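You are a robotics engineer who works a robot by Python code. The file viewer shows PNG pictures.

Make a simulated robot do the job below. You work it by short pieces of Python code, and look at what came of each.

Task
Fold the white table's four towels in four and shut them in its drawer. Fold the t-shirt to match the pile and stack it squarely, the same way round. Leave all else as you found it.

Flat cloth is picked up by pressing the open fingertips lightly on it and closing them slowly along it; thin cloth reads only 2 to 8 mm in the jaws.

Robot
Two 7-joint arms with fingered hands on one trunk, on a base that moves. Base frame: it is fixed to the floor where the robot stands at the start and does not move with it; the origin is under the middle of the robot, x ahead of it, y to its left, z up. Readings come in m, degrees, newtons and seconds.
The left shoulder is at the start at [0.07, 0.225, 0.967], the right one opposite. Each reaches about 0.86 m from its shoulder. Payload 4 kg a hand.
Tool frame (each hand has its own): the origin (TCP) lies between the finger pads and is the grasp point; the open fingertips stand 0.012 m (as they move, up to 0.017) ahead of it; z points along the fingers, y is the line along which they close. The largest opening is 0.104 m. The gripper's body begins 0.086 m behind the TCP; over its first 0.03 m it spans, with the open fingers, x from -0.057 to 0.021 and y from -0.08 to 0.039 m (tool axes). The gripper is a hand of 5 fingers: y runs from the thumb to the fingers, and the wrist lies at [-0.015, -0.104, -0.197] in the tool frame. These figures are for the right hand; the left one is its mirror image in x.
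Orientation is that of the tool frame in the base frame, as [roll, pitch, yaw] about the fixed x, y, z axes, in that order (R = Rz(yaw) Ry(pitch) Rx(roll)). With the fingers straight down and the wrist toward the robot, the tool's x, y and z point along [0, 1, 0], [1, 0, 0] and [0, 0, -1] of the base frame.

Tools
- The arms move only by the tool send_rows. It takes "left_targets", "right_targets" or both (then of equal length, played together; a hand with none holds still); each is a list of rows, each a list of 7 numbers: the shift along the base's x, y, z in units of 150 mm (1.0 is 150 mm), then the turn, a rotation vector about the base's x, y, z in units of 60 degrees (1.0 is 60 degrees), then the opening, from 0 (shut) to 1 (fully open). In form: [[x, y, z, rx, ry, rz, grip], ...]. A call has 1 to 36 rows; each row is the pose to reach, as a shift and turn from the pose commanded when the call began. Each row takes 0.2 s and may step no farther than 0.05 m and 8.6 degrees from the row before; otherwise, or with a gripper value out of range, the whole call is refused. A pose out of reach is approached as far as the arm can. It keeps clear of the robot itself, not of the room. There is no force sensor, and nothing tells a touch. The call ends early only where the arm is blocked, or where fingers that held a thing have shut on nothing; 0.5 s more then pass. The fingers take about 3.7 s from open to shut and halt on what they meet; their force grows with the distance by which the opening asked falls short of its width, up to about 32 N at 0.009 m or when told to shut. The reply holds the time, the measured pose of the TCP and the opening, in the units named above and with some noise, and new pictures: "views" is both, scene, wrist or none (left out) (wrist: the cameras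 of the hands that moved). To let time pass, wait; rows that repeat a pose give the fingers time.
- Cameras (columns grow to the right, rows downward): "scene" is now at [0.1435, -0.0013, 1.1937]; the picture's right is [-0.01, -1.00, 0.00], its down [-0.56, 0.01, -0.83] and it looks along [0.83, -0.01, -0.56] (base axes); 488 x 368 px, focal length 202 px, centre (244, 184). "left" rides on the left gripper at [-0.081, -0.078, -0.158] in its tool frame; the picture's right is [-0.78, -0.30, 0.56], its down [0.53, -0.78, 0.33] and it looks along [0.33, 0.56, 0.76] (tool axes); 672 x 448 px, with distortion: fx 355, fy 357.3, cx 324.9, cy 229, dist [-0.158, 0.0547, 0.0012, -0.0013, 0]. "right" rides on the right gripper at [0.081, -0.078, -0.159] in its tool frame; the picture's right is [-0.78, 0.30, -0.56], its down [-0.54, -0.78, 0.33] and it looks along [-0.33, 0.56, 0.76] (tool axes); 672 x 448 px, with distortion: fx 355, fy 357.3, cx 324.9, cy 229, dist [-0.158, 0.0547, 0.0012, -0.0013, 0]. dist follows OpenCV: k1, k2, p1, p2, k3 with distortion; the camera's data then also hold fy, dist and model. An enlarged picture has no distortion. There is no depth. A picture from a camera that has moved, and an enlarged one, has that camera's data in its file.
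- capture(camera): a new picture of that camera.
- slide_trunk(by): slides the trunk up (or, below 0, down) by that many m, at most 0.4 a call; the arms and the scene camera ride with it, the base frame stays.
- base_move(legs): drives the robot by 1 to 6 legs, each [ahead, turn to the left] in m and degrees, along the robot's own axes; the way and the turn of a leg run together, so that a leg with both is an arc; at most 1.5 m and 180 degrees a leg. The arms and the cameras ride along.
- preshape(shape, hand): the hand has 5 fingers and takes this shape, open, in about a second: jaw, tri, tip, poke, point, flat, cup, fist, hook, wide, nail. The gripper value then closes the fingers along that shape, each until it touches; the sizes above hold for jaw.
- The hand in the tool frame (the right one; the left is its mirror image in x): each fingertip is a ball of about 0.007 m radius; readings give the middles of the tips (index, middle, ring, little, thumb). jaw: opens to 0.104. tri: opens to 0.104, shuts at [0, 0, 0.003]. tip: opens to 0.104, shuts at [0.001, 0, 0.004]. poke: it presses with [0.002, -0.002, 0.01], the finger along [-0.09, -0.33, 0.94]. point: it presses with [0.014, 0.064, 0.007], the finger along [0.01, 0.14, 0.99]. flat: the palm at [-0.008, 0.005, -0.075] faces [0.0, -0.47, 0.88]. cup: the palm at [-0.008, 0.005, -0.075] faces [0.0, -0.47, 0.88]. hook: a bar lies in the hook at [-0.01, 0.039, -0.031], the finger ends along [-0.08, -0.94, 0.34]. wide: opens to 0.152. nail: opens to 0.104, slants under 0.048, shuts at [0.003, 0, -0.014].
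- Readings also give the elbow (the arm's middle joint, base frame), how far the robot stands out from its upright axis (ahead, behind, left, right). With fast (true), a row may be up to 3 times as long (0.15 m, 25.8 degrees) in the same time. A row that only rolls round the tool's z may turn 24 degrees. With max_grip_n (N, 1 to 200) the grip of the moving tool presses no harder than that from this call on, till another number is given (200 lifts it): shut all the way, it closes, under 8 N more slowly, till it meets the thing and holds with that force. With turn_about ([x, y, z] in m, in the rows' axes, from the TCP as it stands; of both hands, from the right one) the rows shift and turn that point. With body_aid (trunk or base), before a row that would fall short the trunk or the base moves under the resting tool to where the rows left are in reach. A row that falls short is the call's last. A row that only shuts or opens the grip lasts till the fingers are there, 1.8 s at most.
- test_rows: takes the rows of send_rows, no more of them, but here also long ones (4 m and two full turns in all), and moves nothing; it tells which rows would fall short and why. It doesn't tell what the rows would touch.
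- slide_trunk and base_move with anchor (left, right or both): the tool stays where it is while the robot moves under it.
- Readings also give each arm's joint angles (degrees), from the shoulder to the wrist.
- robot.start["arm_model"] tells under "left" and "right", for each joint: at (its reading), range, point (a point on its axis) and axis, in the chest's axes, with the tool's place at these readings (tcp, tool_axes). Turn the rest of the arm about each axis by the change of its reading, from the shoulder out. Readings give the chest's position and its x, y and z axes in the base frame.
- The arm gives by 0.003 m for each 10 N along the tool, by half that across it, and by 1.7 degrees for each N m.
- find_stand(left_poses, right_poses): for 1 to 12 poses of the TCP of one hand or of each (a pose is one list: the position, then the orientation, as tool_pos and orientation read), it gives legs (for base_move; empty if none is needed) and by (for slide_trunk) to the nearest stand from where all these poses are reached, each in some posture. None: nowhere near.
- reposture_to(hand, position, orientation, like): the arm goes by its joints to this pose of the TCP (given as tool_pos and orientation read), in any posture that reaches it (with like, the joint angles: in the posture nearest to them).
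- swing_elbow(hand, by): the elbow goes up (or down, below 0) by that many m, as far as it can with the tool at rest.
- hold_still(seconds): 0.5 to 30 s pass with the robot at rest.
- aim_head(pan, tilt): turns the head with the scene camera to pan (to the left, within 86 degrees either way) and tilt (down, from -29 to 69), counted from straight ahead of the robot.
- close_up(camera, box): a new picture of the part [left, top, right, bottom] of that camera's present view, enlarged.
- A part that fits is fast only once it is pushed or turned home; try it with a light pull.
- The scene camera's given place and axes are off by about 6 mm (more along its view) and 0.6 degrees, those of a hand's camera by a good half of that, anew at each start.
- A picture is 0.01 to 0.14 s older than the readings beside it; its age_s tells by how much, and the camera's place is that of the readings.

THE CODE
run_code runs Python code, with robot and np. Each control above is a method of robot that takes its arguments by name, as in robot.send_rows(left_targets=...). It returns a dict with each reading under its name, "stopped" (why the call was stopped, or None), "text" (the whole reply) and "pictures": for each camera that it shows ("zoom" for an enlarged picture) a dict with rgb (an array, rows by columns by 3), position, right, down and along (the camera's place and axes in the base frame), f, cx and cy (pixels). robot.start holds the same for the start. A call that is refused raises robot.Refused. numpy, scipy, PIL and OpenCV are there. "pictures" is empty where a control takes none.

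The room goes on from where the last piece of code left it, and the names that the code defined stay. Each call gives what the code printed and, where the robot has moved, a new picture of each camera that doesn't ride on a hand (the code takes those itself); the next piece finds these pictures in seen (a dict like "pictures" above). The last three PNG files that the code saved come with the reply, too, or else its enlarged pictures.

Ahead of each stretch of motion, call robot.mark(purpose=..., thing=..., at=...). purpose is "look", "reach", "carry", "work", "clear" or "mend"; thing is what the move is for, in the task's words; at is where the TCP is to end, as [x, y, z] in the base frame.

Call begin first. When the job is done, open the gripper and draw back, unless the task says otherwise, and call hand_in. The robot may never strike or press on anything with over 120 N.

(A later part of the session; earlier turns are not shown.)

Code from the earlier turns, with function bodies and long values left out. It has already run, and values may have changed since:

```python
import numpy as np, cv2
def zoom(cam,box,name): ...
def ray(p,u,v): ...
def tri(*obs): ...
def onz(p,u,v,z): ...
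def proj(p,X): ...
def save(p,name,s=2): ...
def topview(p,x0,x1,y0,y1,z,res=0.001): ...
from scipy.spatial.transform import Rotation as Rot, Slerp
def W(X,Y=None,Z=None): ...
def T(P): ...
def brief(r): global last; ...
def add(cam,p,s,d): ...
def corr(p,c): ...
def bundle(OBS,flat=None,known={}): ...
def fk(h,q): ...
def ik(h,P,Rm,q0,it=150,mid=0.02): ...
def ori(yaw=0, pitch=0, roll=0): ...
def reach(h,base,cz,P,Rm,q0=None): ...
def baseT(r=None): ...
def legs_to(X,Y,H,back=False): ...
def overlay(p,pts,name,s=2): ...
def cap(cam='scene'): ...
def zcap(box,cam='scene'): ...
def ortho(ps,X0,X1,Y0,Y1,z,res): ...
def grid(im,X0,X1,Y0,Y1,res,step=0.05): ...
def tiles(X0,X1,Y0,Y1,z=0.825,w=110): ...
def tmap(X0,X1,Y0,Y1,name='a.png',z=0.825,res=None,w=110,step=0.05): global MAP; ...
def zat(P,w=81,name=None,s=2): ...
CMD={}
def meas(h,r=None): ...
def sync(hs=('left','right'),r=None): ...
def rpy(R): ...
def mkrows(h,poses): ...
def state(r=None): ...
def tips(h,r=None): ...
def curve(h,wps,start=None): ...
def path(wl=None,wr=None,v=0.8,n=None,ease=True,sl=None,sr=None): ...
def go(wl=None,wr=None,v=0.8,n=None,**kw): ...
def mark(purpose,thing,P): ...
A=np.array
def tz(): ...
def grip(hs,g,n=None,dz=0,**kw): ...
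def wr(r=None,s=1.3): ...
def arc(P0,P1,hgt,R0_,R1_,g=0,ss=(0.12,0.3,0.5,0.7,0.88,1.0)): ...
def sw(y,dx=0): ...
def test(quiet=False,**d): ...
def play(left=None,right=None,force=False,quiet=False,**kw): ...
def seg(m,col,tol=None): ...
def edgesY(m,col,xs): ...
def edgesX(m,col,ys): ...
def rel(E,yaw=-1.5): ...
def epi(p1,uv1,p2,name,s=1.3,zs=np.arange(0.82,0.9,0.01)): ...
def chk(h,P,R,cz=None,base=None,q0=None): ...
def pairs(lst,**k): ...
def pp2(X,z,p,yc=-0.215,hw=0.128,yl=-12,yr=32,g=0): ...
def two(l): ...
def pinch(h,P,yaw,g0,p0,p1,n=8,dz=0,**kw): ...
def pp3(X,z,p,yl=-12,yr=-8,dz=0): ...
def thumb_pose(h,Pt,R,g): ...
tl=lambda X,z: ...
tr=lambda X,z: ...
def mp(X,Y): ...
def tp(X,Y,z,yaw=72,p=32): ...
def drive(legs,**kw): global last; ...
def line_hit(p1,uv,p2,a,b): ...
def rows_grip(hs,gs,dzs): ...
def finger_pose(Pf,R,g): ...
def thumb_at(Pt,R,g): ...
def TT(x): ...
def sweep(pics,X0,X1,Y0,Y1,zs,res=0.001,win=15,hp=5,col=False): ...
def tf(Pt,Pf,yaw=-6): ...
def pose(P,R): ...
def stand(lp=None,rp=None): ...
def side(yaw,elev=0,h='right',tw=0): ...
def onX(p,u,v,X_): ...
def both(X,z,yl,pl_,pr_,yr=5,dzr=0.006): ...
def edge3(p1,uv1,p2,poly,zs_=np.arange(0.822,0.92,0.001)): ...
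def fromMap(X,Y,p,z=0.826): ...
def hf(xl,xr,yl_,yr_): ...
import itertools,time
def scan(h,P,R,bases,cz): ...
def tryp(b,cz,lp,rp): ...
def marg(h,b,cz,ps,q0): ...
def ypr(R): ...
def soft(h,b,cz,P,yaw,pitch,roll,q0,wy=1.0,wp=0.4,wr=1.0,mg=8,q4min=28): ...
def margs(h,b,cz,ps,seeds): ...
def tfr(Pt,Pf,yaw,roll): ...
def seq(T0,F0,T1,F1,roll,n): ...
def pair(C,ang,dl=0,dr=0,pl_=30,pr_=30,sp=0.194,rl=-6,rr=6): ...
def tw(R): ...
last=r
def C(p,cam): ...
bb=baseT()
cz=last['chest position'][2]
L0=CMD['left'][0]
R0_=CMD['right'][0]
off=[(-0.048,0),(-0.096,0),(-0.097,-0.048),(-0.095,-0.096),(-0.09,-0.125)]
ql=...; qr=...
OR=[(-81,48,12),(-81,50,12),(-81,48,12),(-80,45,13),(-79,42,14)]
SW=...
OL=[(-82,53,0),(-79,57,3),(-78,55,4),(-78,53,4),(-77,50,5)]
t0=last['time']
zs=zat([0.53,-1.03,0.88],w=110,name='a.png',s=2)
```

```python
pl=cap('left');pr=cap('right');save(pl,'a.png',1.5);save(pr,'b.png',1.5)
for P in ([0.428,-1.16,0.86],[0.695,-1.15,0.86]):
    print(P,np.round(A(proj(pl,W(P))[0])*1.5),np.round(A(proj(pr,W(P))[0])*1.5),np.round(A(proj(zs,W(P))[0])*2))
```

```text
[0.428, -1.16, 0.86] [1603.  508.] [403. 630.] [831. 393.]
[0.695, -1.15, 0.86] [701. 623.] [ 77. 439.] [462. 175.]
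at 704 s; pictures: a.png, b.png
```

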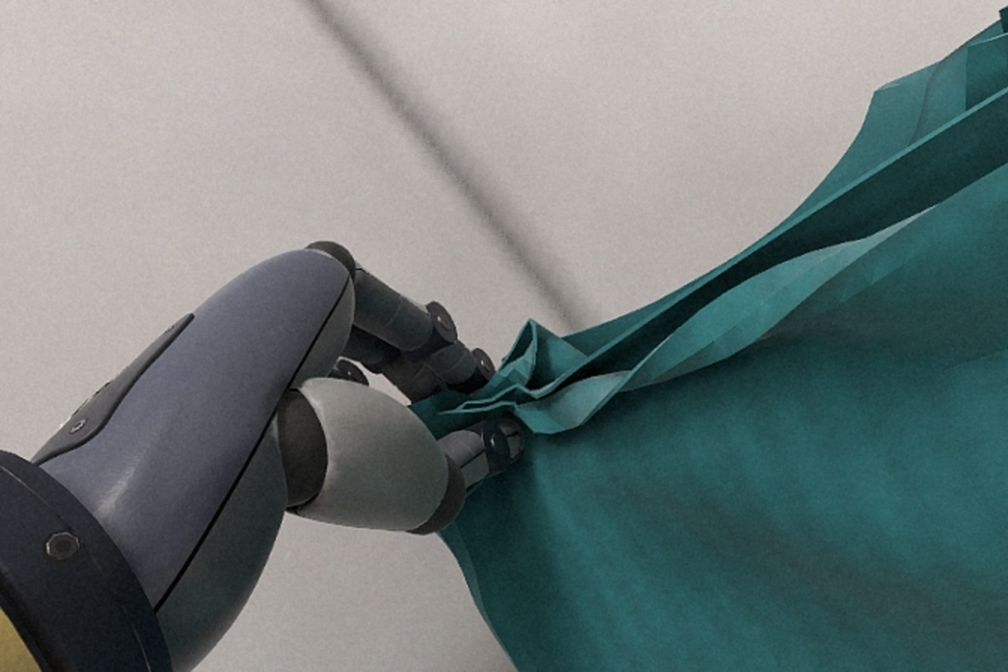

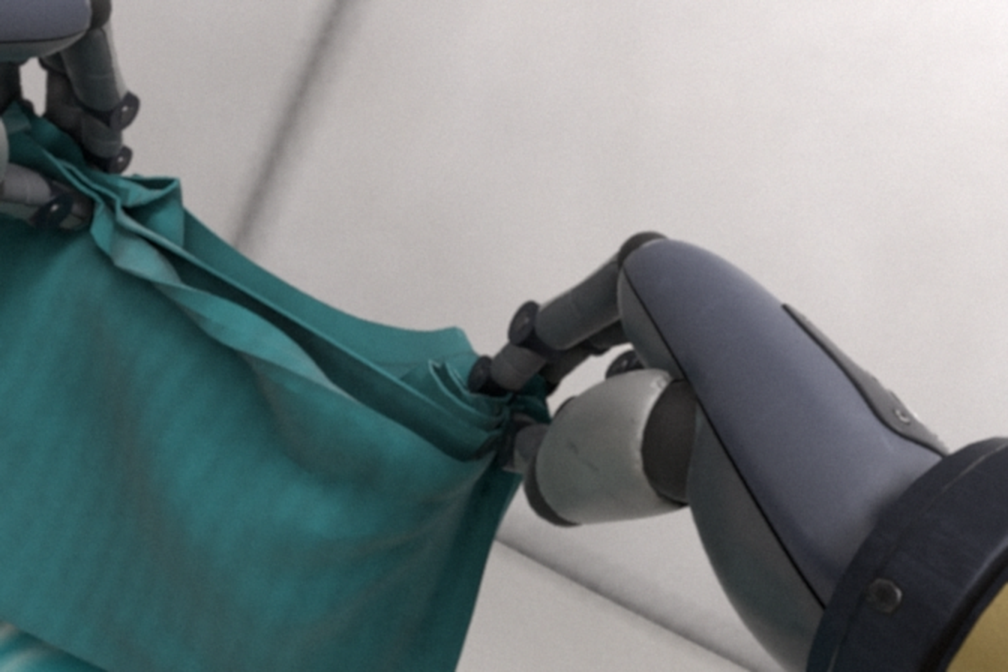

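```python
wl=[(A([0.64,-0.945,0.97]),ori(-86,36,-3),0)]
wr_=[(A([0.447,-0.95,0.97]),ori(-79,28,14),0)]
r=go(wl,wr_,v=0.4,views='wrist')
zs=zat([0.53,-1.03,0.88],w=110,name='a.png',s=2)
save(r['pictures']['right'],'b.png',1.5);save(r['pictures']['left'],'c.png',1.5)
```

```text
left [ 0.6401 -0.9442  0.9698] err mm [ 0.1  0.8 -0.2] deg 0.5 w 0.003 elb [ 0.42 -0.54  1.1 ] q [72, 27, -55, 27, 129, -44, -75]
right [ 0.4478 -0.9493  0.9698] err mm [ 0.8  0.7 -0.2] deg 0.2 w 0.004 elb [ 0.06 -0.88  1.11] q [78, -11, -90, 59, 12, -87, 106]
t 706.0 cz 1.1786 stopped None
at 706 s; pictures: scene, a.png, b.png, c.png
```

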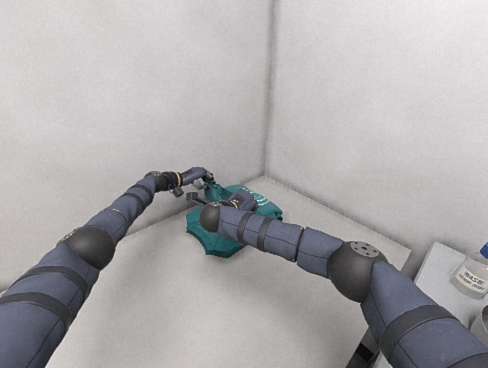

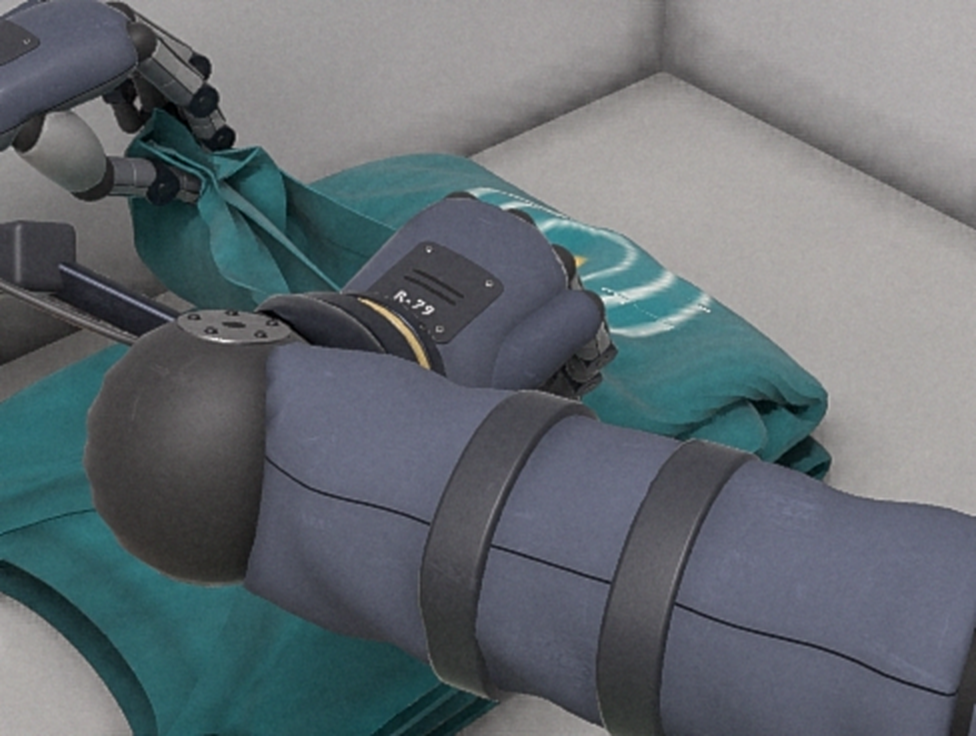

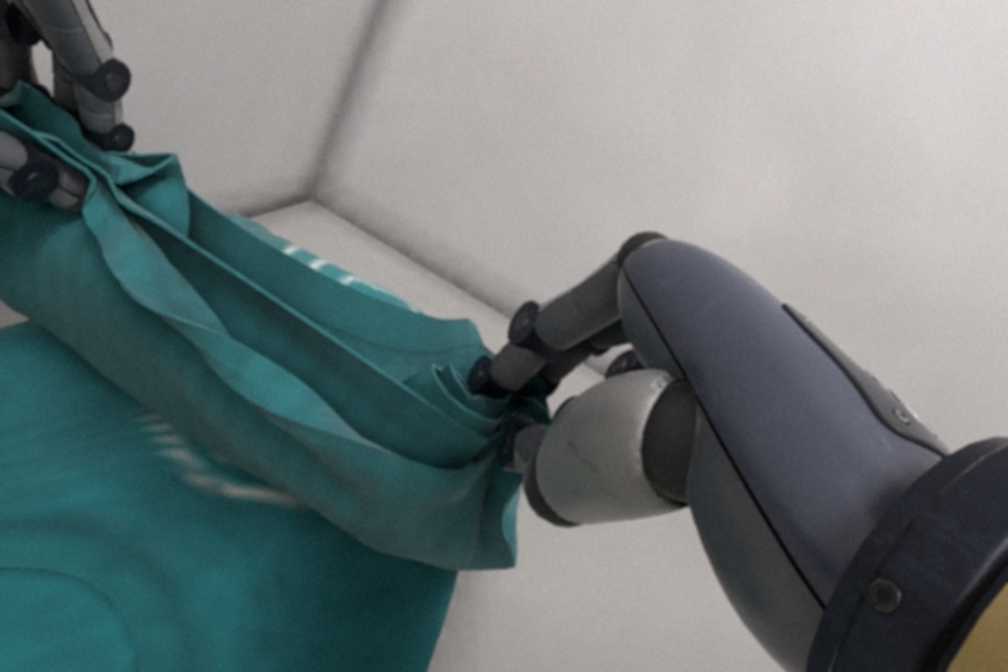

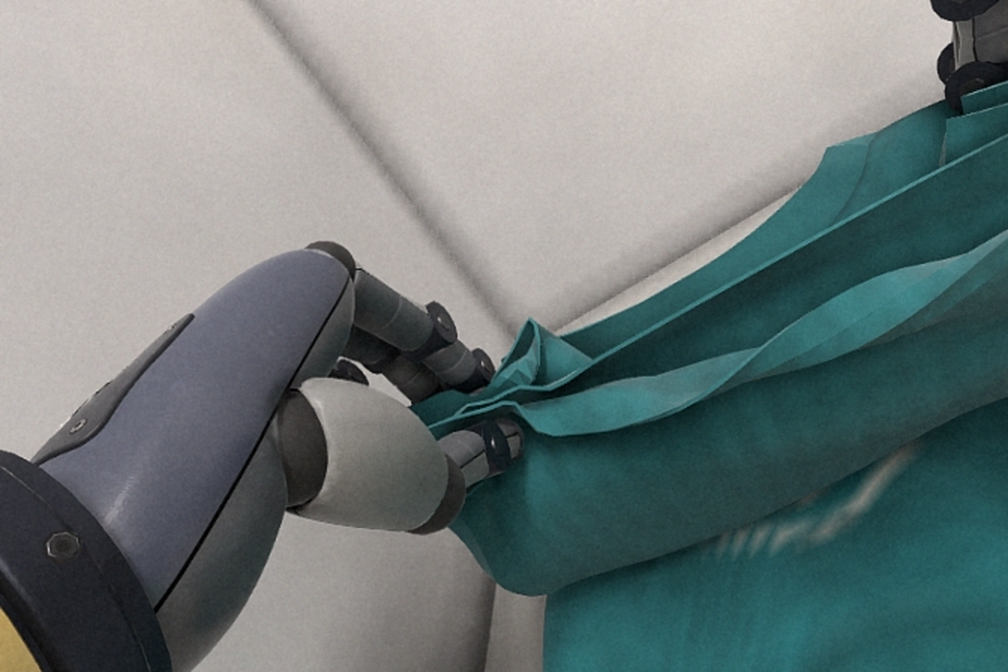

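```python
for z in (0.87,0.885): print(T(onz(zs,828/2,400/2,z)),T(onz(zs,465/2,158/2,z)))
bb=baseT();qr=A(last['right_joint angles'],float)
for P,pt in [((0.449,-0.885,0.925),22),((0.45,-0.852,0.89),18),((0.45,-0.82,0.90),15),((0.45,-0.80,0.95),10)]:
    qr,e2,o2,el2=soft('right',bb,1.179,A(P),-85,pt,6,qr,mg=6,q4min=25);print(P,round(e2,3),o2,qr.round(0))
wl=[(A([0.64,-0.88,0.925]),ori(-88,28,-4),0),(A([0.64,-0.847,0.892]),ori(-88,24,-4),0)]
wr_=[(A([0.447,-0.885,0.925]),ori(-77,22,14),0),(A([0.447,-0.853,0.892]),ori(-74,18,14),0)]
r=go(wl,wr_,v=0.35,views='wrist')
zs=zat([0.53,-1.0,0.88],w=120,name='a.png',s=2)
save(r['pictures']['right'],'b.png',1.5);save(r['pictures']['left'],'c.png',1.5)
```

```text
[ 0.418  -1.1451  0.87  ] [ 0.6954 -1.1534  0.87  ]
[ 0.4069 -1.1298  0.885 ] [ 0.6767 -1.1379  0.885 ]
(0.449, -0.885, 0.925) 0.0 [-80.  14.  12.] [ 77. -17. -90.  55.  25. -88. 108.]
(0.45, -0.852, 0.89) 0.0 [-79.   7.  14.] [ 74. -17. -90.  55.  29. -84. 111.]
(0.45, -0.82, 0.9) 0.0 [-79.  -0.  16.] [ 77. -17. -90.  58.  38. -84. 113.]
(0.45, -0.8, 0.95) 0.0 [-79.  -7.  17.] [ 85. -17. -90.  59.  52. -85. 115.]
left [ 0.6401 -0.8462  0.892 ] err mm [0.1 0.8 0. ] deg 0.5 w 0.003 elb [ 0.44 -0.46  1.08] q [66, 40, -64, 40, 129, -47, -69]
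right [ 0.4477 -0.8518  0.8919] err mm [ 0.7  1.2 -0.1] deg 0.3 w 0.004 elb [ 0.06 -0.85  1.07] q [70, -16, -91, 60, 14, -86, 110]
t 708.3 cz 1.1787 stopped None
at 709 s; pictures: scene, a.png, b.png, c.png
```

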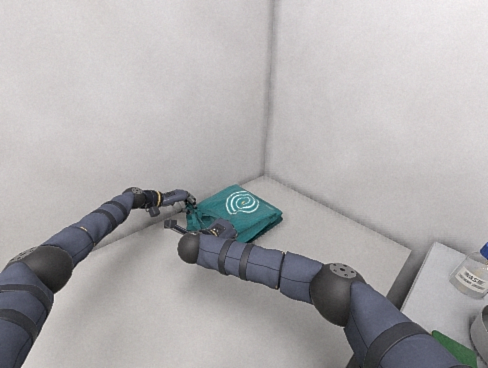

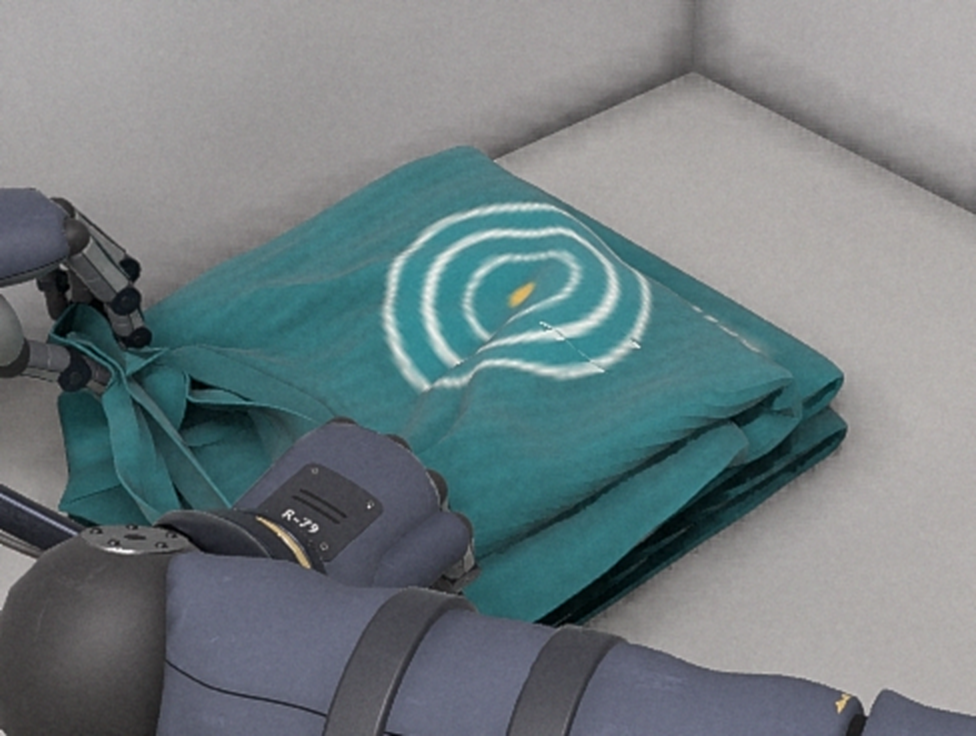

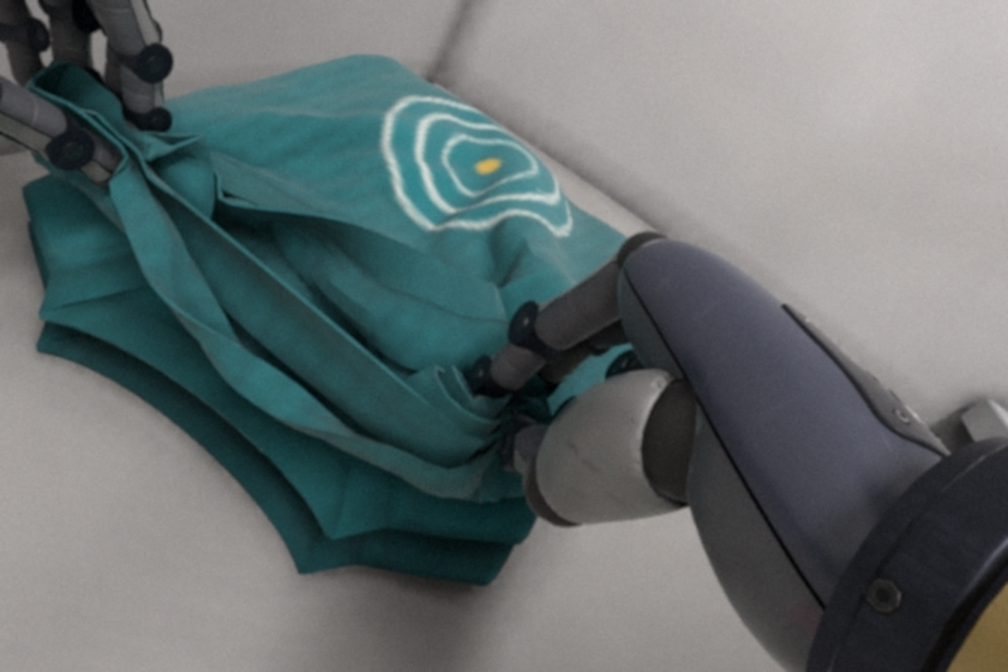

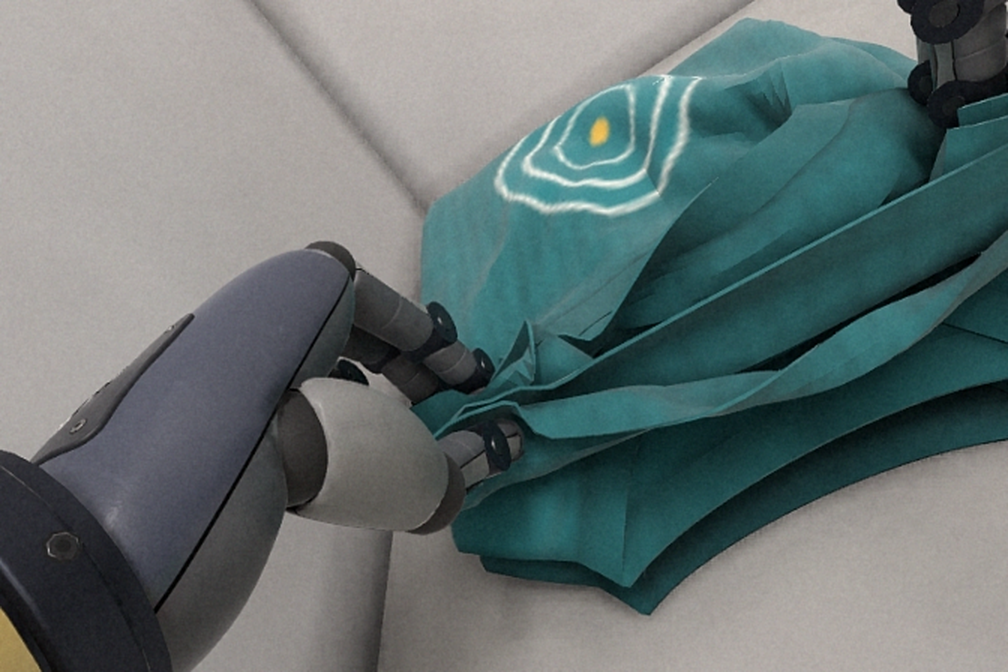

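```python
pl=C(r['pictures']['left'],'left');pr=C(r['pictures']['right'],'right')
print('yellow',TT(tri((zs,521/2,294/2),(pr,488/1.5,166/1.5),(pl,599/1.5,131/1.5))))
for z in (0.875,0.89): print(T(onz(zs,792/2,385/2,z)),T(onz(zs,470/2,147/2,z)))
print('pile',T(onz(zs,843/2,378/2,0.858)),T(onz(zs,846/2,425/2,0.835)))
print('pile neck',TT(tri((pr,42/1.5,318/1.5),(pl,628/1.5,586/1.5))),TT(tri((pr,38/1.5,349/1.5),(pl,649/1.5,614/1.5))))
z2=zat([0.47,-1.08,0.88],w=50,name='a.png',s=2)
```

```text
yellow (array([ 0.5434, -1.0328,  0.9042]), [0.0011, 0.0009, 0.0011])
[ 0.4251 -1.1125  0.875 ] [ 0.7097 -1.1316  0.875 ]
[ 0.4137 -1.098   0.89  ] [ 0.6904 -1.1166  0.89  ]
pile [ 0.4246 -1.1536  0.858 ] [ 0.4151 -1.1485  0.835 ]
pile neck (array([ 0.6174, -0.8022,  0.8443]), [0.0005, 0.0005]) (array([ 0.6178, -0.7988,  0.8274]), [0.0003, 0.0003])
at 709 s; pictures: a.png
```

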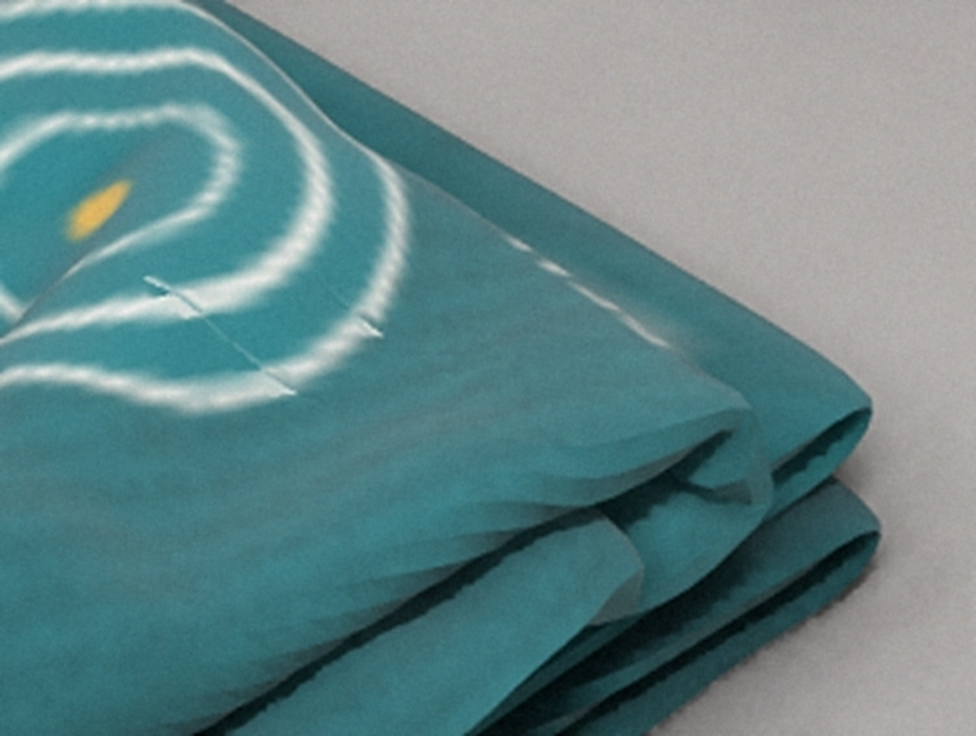

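```python
mark('mend','t-shirt onto the pile',[0.447,-0.965,1.187])
wl=[(A([0.64,-0.93,0.98]),ori(-86,36,-3),0),(A([0.64,-1.0,1.09]),ori(-82,48,0),0),(A([0.64,-0.995,1.17]),ori(-82,52,0),0),(A([0.64,-0.948,1.189]),ori(-83,51,-1),0)]
wr_=[(A([0.447,-0.936,0.98]),ori(-79,28,14),0),(A([0.447,-1.01,1.09]),ori(-80,42,13),0),(A([0.448,-1.01,1.17]),ori(-80,45,12),0),(A([0.448,-0.965,1.189]),ori(-80,45,12),0)]
r=go(wl,wr_,v=0.4)
time.sleep(1.0)
zs=zat([0.53,-0.98,0.9],w=110,name='a.png',s=2)
time.sleep(0.3)
zs2=zat([0.53,-0.98,0.9],w=110,name='b.png',s=2)
```

```text
left [ 0.6397 -0.9474  1.1881] err mm [-0.3  0.6 -0.9] deg 0.2 w 0.003 elb [ 0.45 -0.49  1.16] q [84, 37, -61, 48, 130, -32, -57]
right [ 0.4484 -0.9642  1.1889] err mm [ 0.4  0.8 -0.1] deg 0.1 w 0.0039 elb [ 0.06 -0.87  1.22] q [97, -13, -87, 59, 12, -94, 94]
t 713.2 cz 1.1787 stopped None
at 716 s; pictures: scene, a.png, b.png
```

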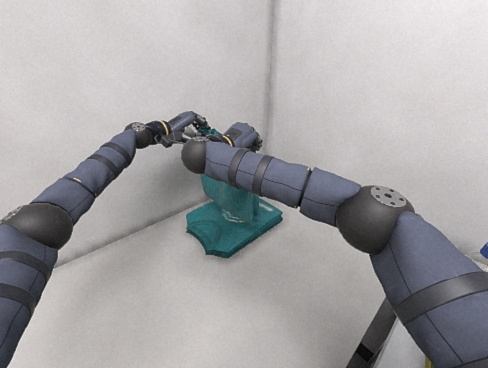

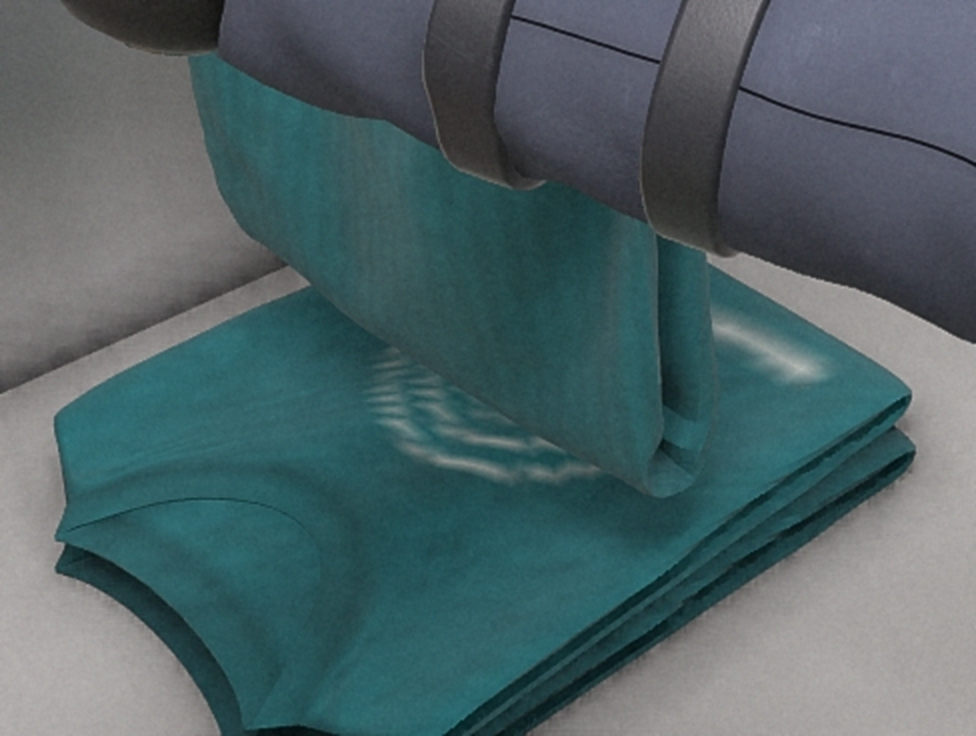

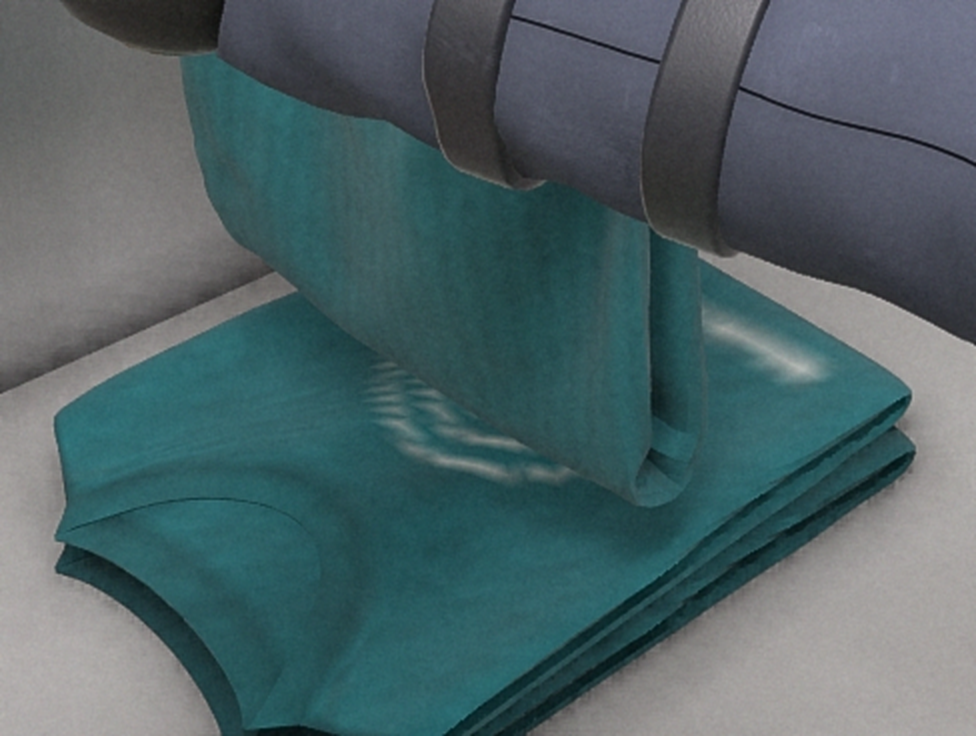

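```python
print(onX(zs2,655/2,505/2,0.42),onX(zs2,243/2,248/2,0.678))
L0=CMD['left'][0];R0_=CMD['right'][0]
off=[(-0.006,-0.003),(-0.012,-0.006),(-0.012,-0.009),(-0.012,-0.011),(-0.061,-0.011),(-0.110,-0.011),(-0.111,-0.060),(-0.110,-0.108),(-0.105,-0.137)]
OL=[(-83,51,-1),(-82,52,0),(-82,53,0),(-81,54,1),(-79,56,3),(-76,58,6),(-76,56,6),(-76,53,6),(-76,50,6)]
OR=[(-80,45,12)]*4+[(-81,48,12),(-81,50,12),(-81,48,12),(-80,45,13),(-79,42,14)]
SW=dict(left=[(L0+[0,dy,dz],ori(*o),0) for (dy,dz),o in zip(off,OL)],right=[(R0_+[0,dy,dz],ori(*o),0) for (dy,dz),o in zip(off,OR)])
for h in SW:
    Rs=Rot.from_matrix([CMD[h][1]]+[w[1] for w in SW[h]]);print(np.degrees((Rs[1:]*Rs[:-1].inv()).magnitude()).round(1))
mark('carry','t-shirt onto the pile',[0.448,-0.897,0.89])
t0=last['time']
r=play(**SW)
wl=[(A([0.64,-0.965,0.955]),ori(-85,34,-2),0)]
wr_=[(A([0.448,-0.98,0.955]),ori(-79,27,14),0)]
r=go(wl,wr_,v=0.4,views='wrist')
zs=zat([0.53,-1.03,0.88],w=110,name='a.png',s=2)
for P in ([0.428,-1.157,0.88],[0.695,-1.15,0.88]): print(P,np.round(A(proj(zs,W(P))[0])*2))
save(r['pictures']['right'],'b.png',1.5);save(r['pictures']['left'],'c.png',1.5)
```

```text
[ 0.42   -0.9814  0.8944] [ 0.678  -0.9426  0.9042]
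[0.  2.1 1.  2.1 4.3 6.1 2.  3.  3. ]
[0.  0.  0.  0.  3.2 2.  2.  3.5 3.5]
left [ 0.6396 -1.0532  1.0523] err mm [-0.4 -0.2  0.3] deg 0.4 w 0.0029 elb [ 0.38 -0.61  1.11] q [75, 12, -44, 22, 126, -20, -85]
right [ 0.4481 -1.0698  1.0519] err mm [ 0.1  0.2 -0.1] deg 0.2 w 0.0038 elb [ 0.04 -0.91  1.15] q [85, -6, -93, 52, 7, -76, 103]
t 718.8 cz 1.179 stopped None
left [ 0.6381 -0.9647  0.9555] err mm [-1.9  0.3  0.5] deg 0.4 w 0.003 elb [ 0.39 -0.59  1.12] q [77, 16, -54, 7, 129, -48, -83]
right [ 0.4478 -0.979   0.9552] err mm [-0.2  1.   0.2] deg 0.2 w 0.0038 elb [ 0.05 -0.88  1.11] q [78, -10, -91, 55, 13, -82, 106]
t 721.1 cz 1.1785 stopped None
[0.428, -1.157, 0.88] [830. 362.]
[0.695, -1.15, 0.88] [461. 145.]
at 722 s; pictures: scene, a.png, b.png, c.png
```

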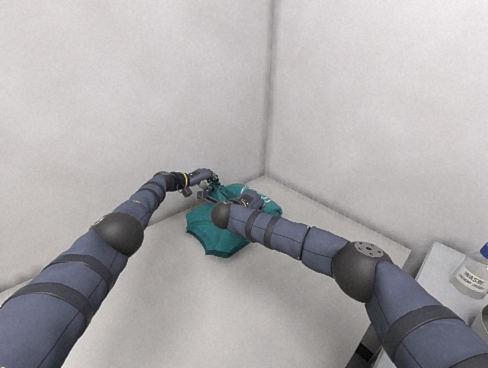

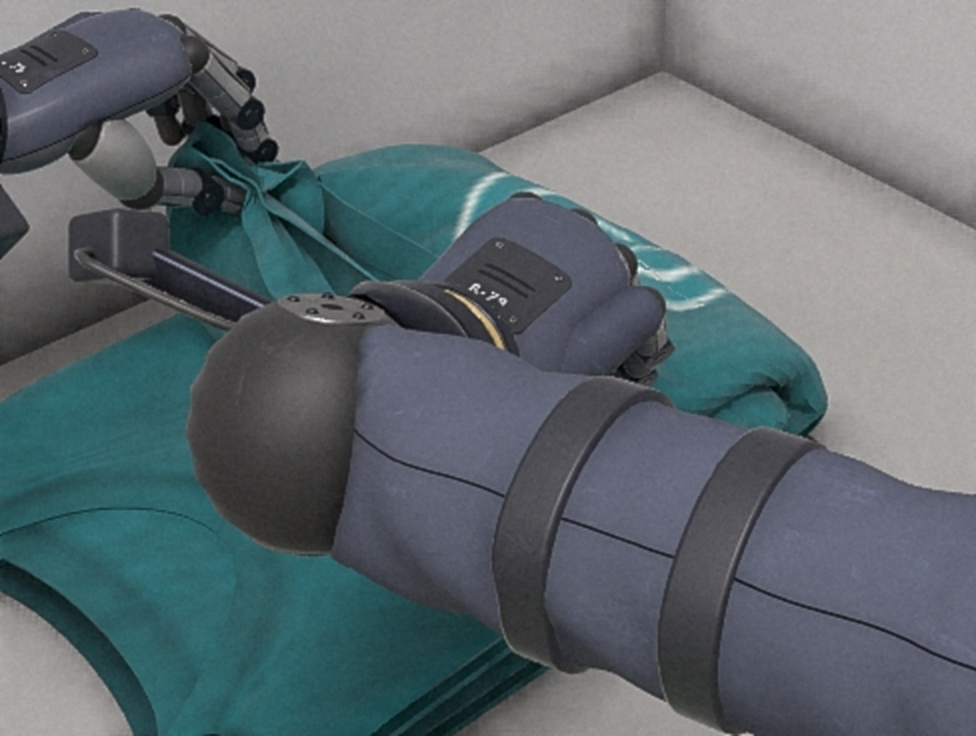

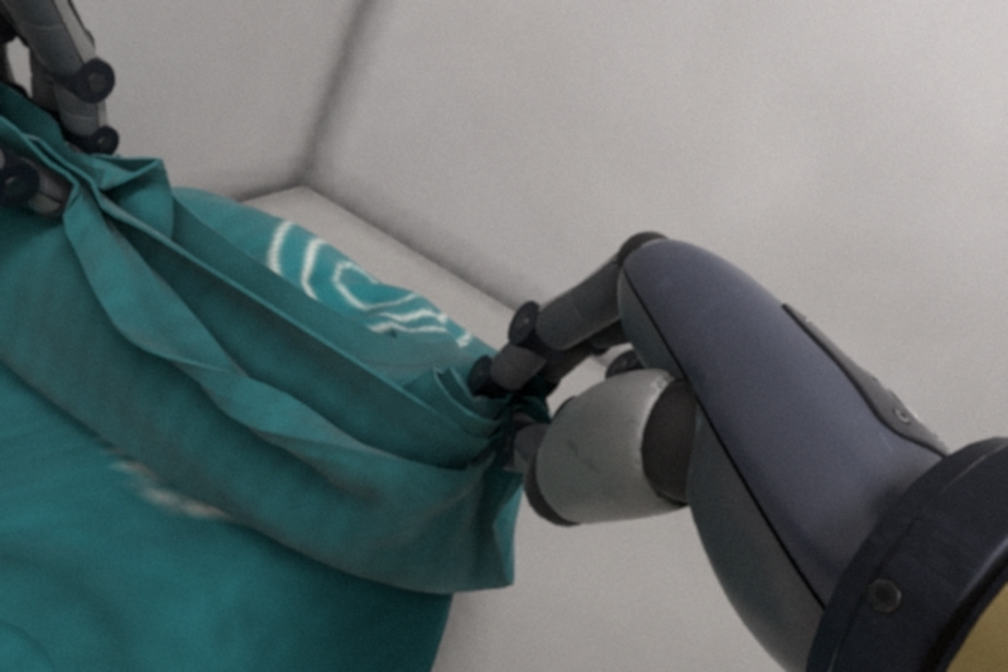

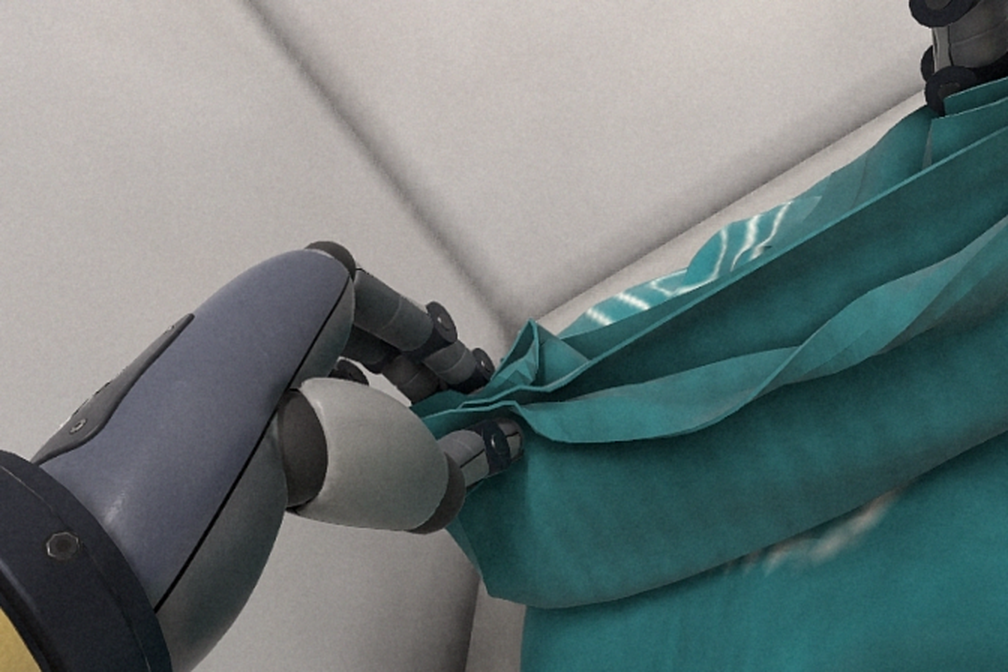

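```python
wl=[(A([0.64,-0.925,0.92]),ori(-86,30,-2),0),(A([0.64,-0.895,0.897]),ori(-87,26,-3),0)]
wr_=[(A([0.447,-0.937,0.92]),ori(-78,24,14),0),(A([0.446,-0.905,0.897]),ori(-76,22,14),0)]
r=go(wl,wr_,v=0.3,views='wrist')
zs=zat([0.53,-1.03,0.88],w=110,name='a.png',s=2)
save(r['pictures']['right'],'b.png',1.5);save(r['pictures']['left'],'c.png',1.5)
```

```text
left [ 0.6405 -0.8947  0.8975] err mm [0.5 0.3 0.5] deg 0.3 w 0.003 elb [ 0.42 -0.52  1.08] q [68, 30, -59, 28, 124, -48, -72]
right [ 0.446  -0.9046  0.8979] err mm [-0.   0.4  0.9] deg 0.1 w 0.0038 elb [ 0.06 -0.86  1.08] q [71, -13, -91, 58, 12, -84, 109]
t 723.9 cz 1.1791 stopped None
at 724 s; pictures: scene, a.png, b.png, c.png
```

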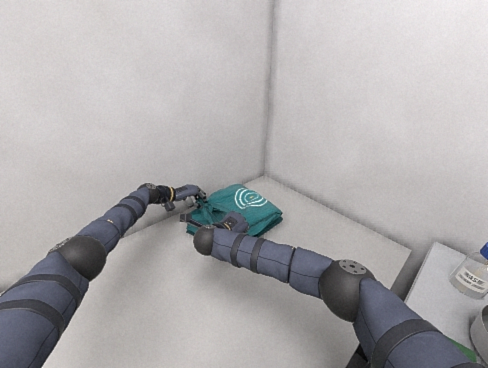

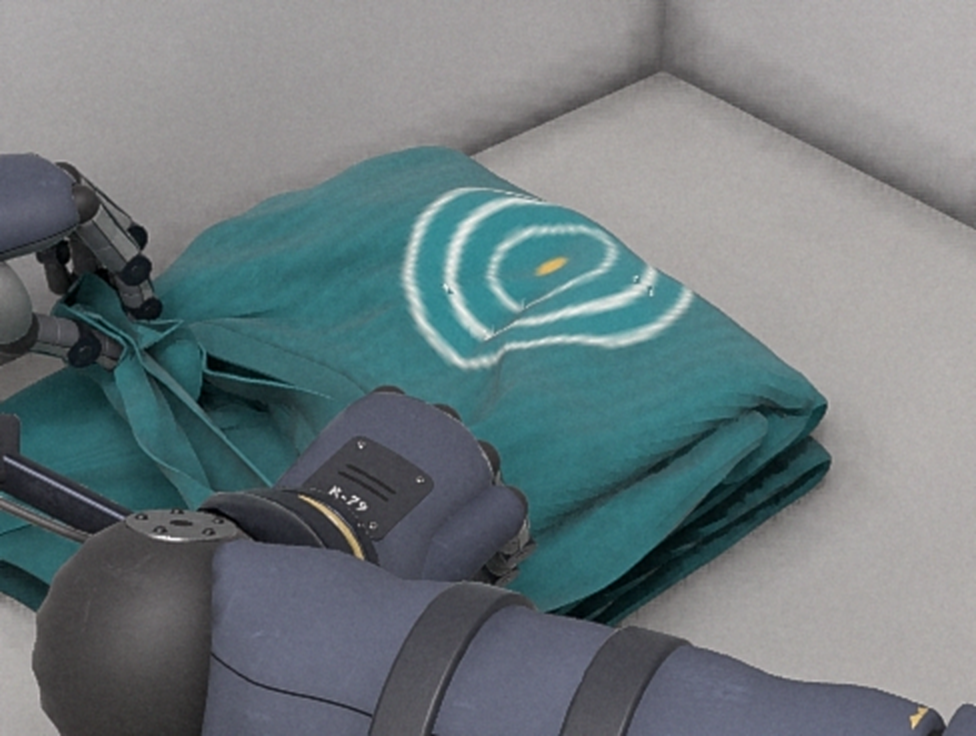

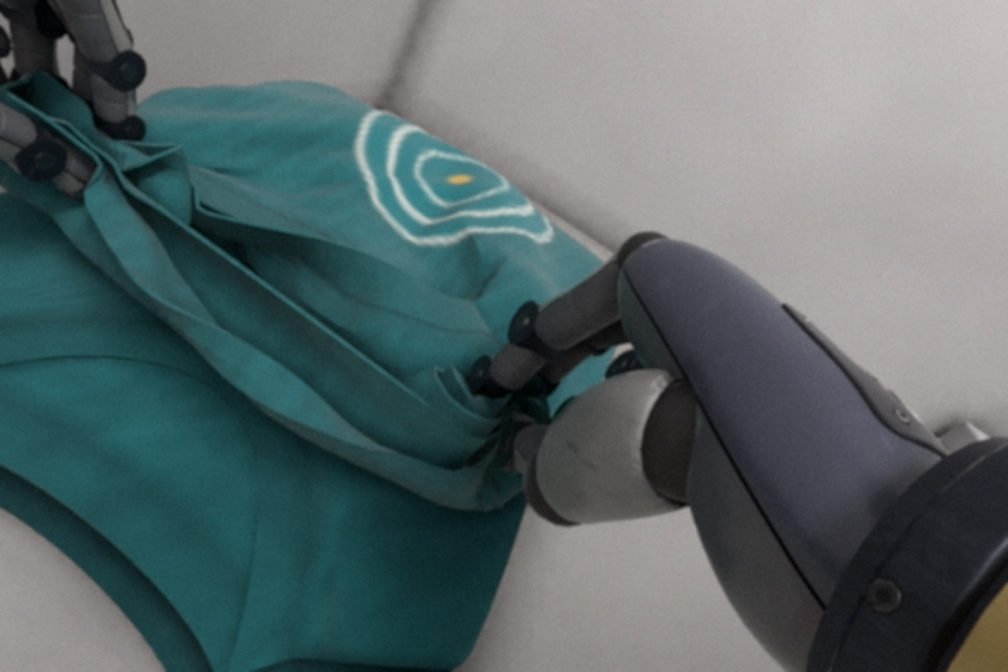

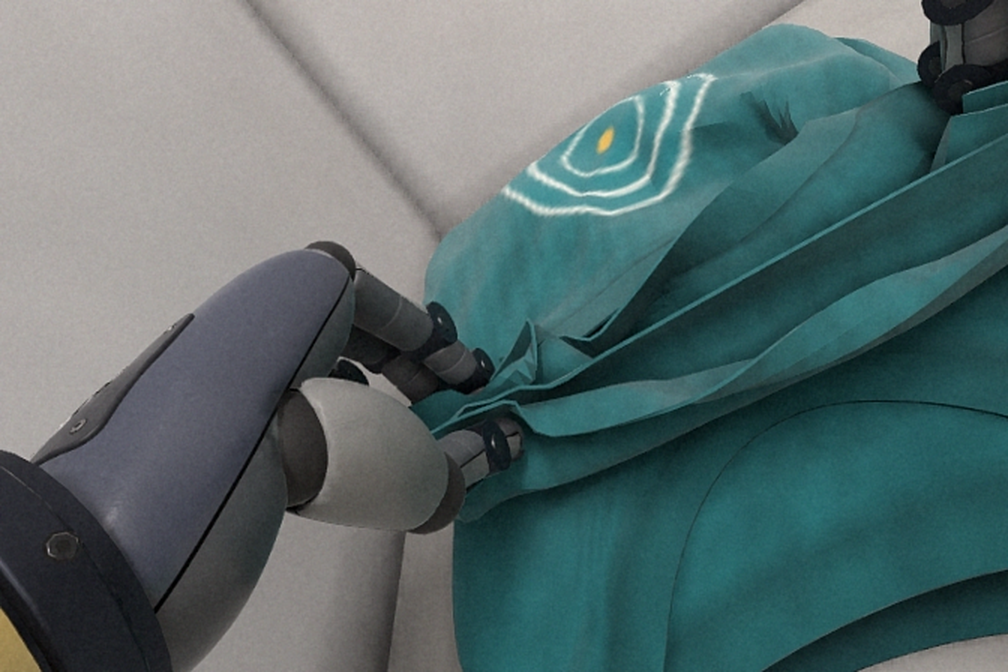

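```python
wl=[(A([0.641,-0.873,0.885]),ori(-87,24,-3),0)]
wr_=[(A([0.443,-0.882,0.885]),ori(-75,20,14),0)]
r=go(wl,wr_,v=0.25)
mark('clear','t-shirt',[0.44,-0.83,0.95])
wl=[(A([0.641,-0.871,0.888]),ori(-87,24,-3),0.2),(A([0.641,-0.855,0.90]),ori(-87,20,-3),0.38),(A([0.638,-0.83,0.925]),ori(-85,14,-3),0.45),(A([0.63,-0.81,0.965]),ori(-80,8,-3),0.45)]
wr_=[(A([0.443,-0.88,0.888]),ori(-75,20,14),0.2),(A([0.442,-0.864,0.90]),ori(-72,16,14),0.38),(A([0.437,-0.84,0.925]),ori(-66,10,12),0.45),(A([0.42,-0.825,0.965]),ori(-55,4,8),0.45)]
r=go(wl,wr_,n=15,views='wrist')
zs=zat([0.53,-0.98,0.88],w=125,name='a.png',s=2)
save(r['pictures']['right'],'b.png',1.5);save(r['pictures']['left'],'c.png',1.5)
```

```text
left [ 0.641  -0.8726  0.8851] err mm [0.  0.4 0.1] deg 0.2 w 0.003 elb [ 0.43 -0.49  1.07] q [66, 34, -60, 33, 123, -47, -69]
right [ 0.443  -0.8818  0.8859] err mm [0.  0.2 0.9] deg 0.4 w 0.0036 elb [ 0.05 -0.86  1.07] q [70, -14, -91, 60, 12, -84, 110]
t 725.3 cz 1.1791 stopped None
left [ 0.6306 -0.8099  0.9655] err mm [0.6 0.1 0.5] deg 0.3 w 0.0461 elb [ 0.46 -0.42  1.14] q [80, 49, -78, 60, 105, -50, -28]
right [ 0.4201 -0.8244  0.9654] err mm [0.1 0.6 0.4] deg 0.2 w 0.0455 elb [ 0.04 -0.9   1.14] q [83, -7, -87, 75, 42, -83, 92]
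t 729.6 cz 1.179 stopped None
at 730 s; pictures: scene, a.png, b.png, c.png
```

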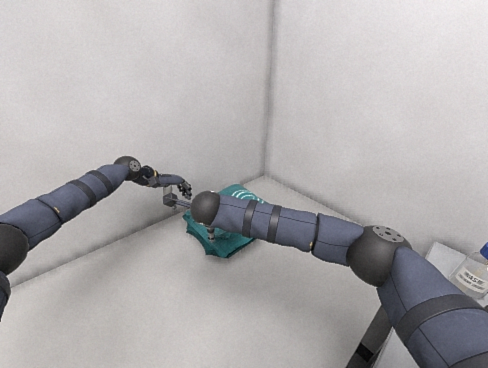

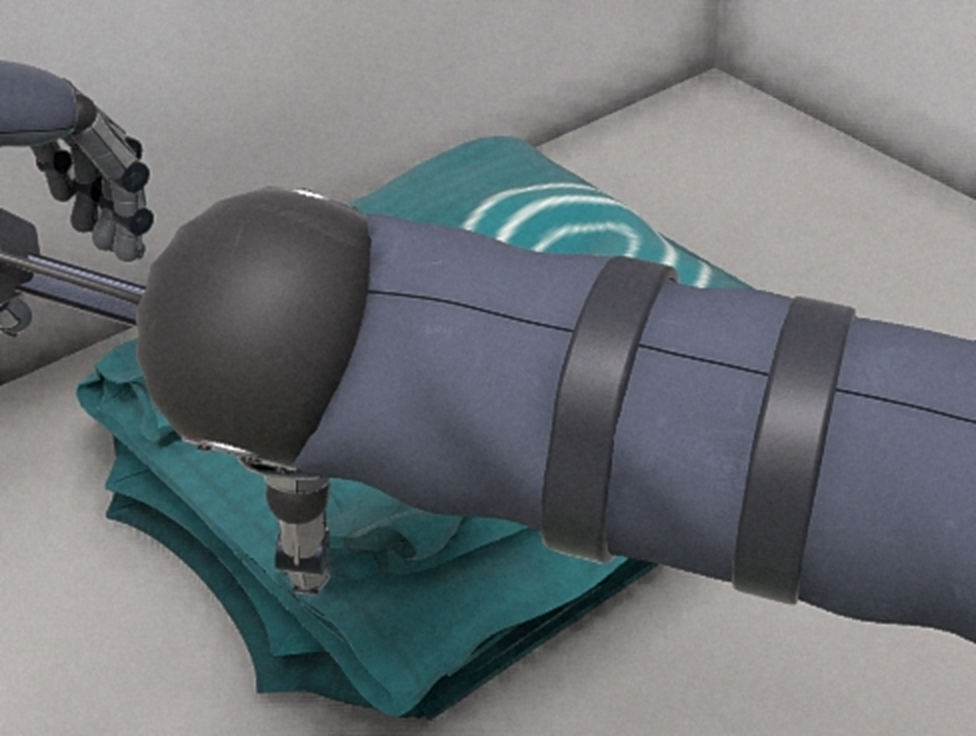

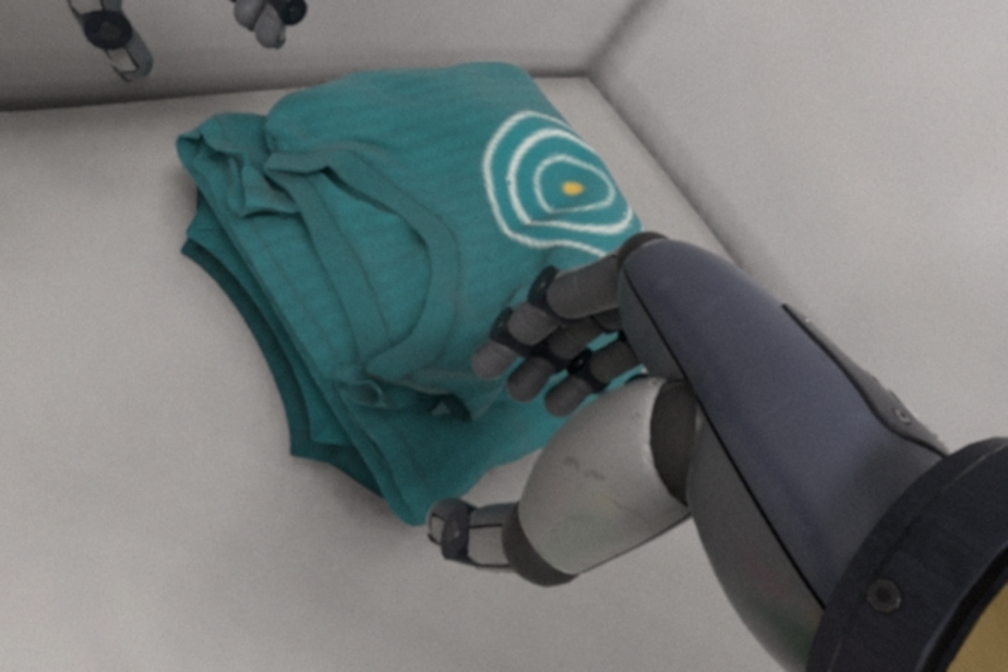

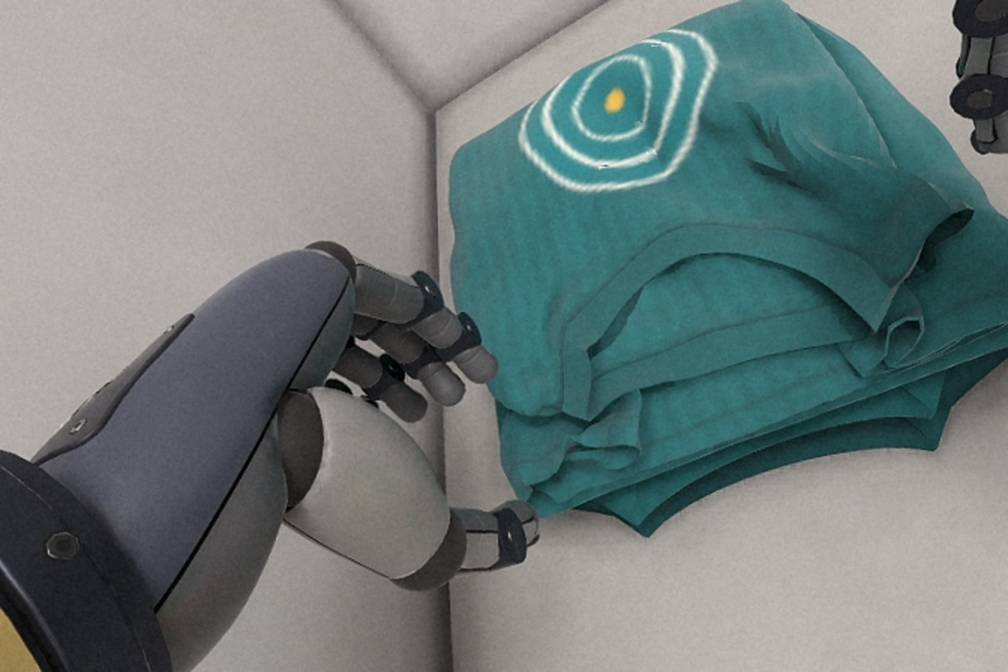

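```python
pl=C(r['pictures']['left'],'left');pr=C(r['pictures']['right'],'right')
for nm,a,b_ in [('far neck',(588,420),(266,168)),('near neck',(877,331),(365,370)),('yellow',(614,99),(572,188)),('pile near neck top',(935,418),(310,443)),('pile near neck low',(935,450),(292,455)),('pile far neck low',(648,537),(182,252)),('near shoulder',(972,212),(470,420)),('far hem',(530,515),(180,140)),('front neckline',(700,253),(430,262))]:
    print(nm,TT(tri((pl,a[0]/1.5,a[1]/1.5),(pr,b_[0]/1.5,b_[1]/1.5))))
print('near hem',TT(tri((zs,397/2,716/2),(pr,410/1.5,524/1.5))))
zl=zcap([300,130,672,378],'left');save(zl,'a.png',1.5)
zr=zcap([100,40,430,360],'right');save(zr,'b.png',1.5)
```

```text
far neck (array([ 0.6177, -0.8463,  0.8894]), [0.0, 0.0])
near neck (array([ 0.4837, -0.8378,  0.8871]), [0.0005, 0.0005])
yellow (array([ 0.5445, -1.0545,  0.9066]), [0.0011, 0.0011])
pile near neck top (array([ 0.4712, -0.8093,  0.8435]), [0.0009, 0.0009])
pile near neck low (array([ 0.4734, -0.8022,  0.8241]), [0.0001, 0.0001])
pile far neck low (array([ 0.6186, -0.8003,  0.8258]), [0.0003, 0.0003])
near shoulder (array([ 0.4336, -0.8642,  0.9035]), [0.0001, 0.0001])
far hem (array([ 0.6656, -0.8151,  0.8711]), [0.0003, 0.0003])
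front neckline (array([ 0.5372, -0.9269,  0.872 ]), [0.0022, 0.0022])
near hem (array([ 0.4059, -0.8325,  0.8459]), [0.0002, 0.0002])
at 730 s; pictures: a.png, b.png
```

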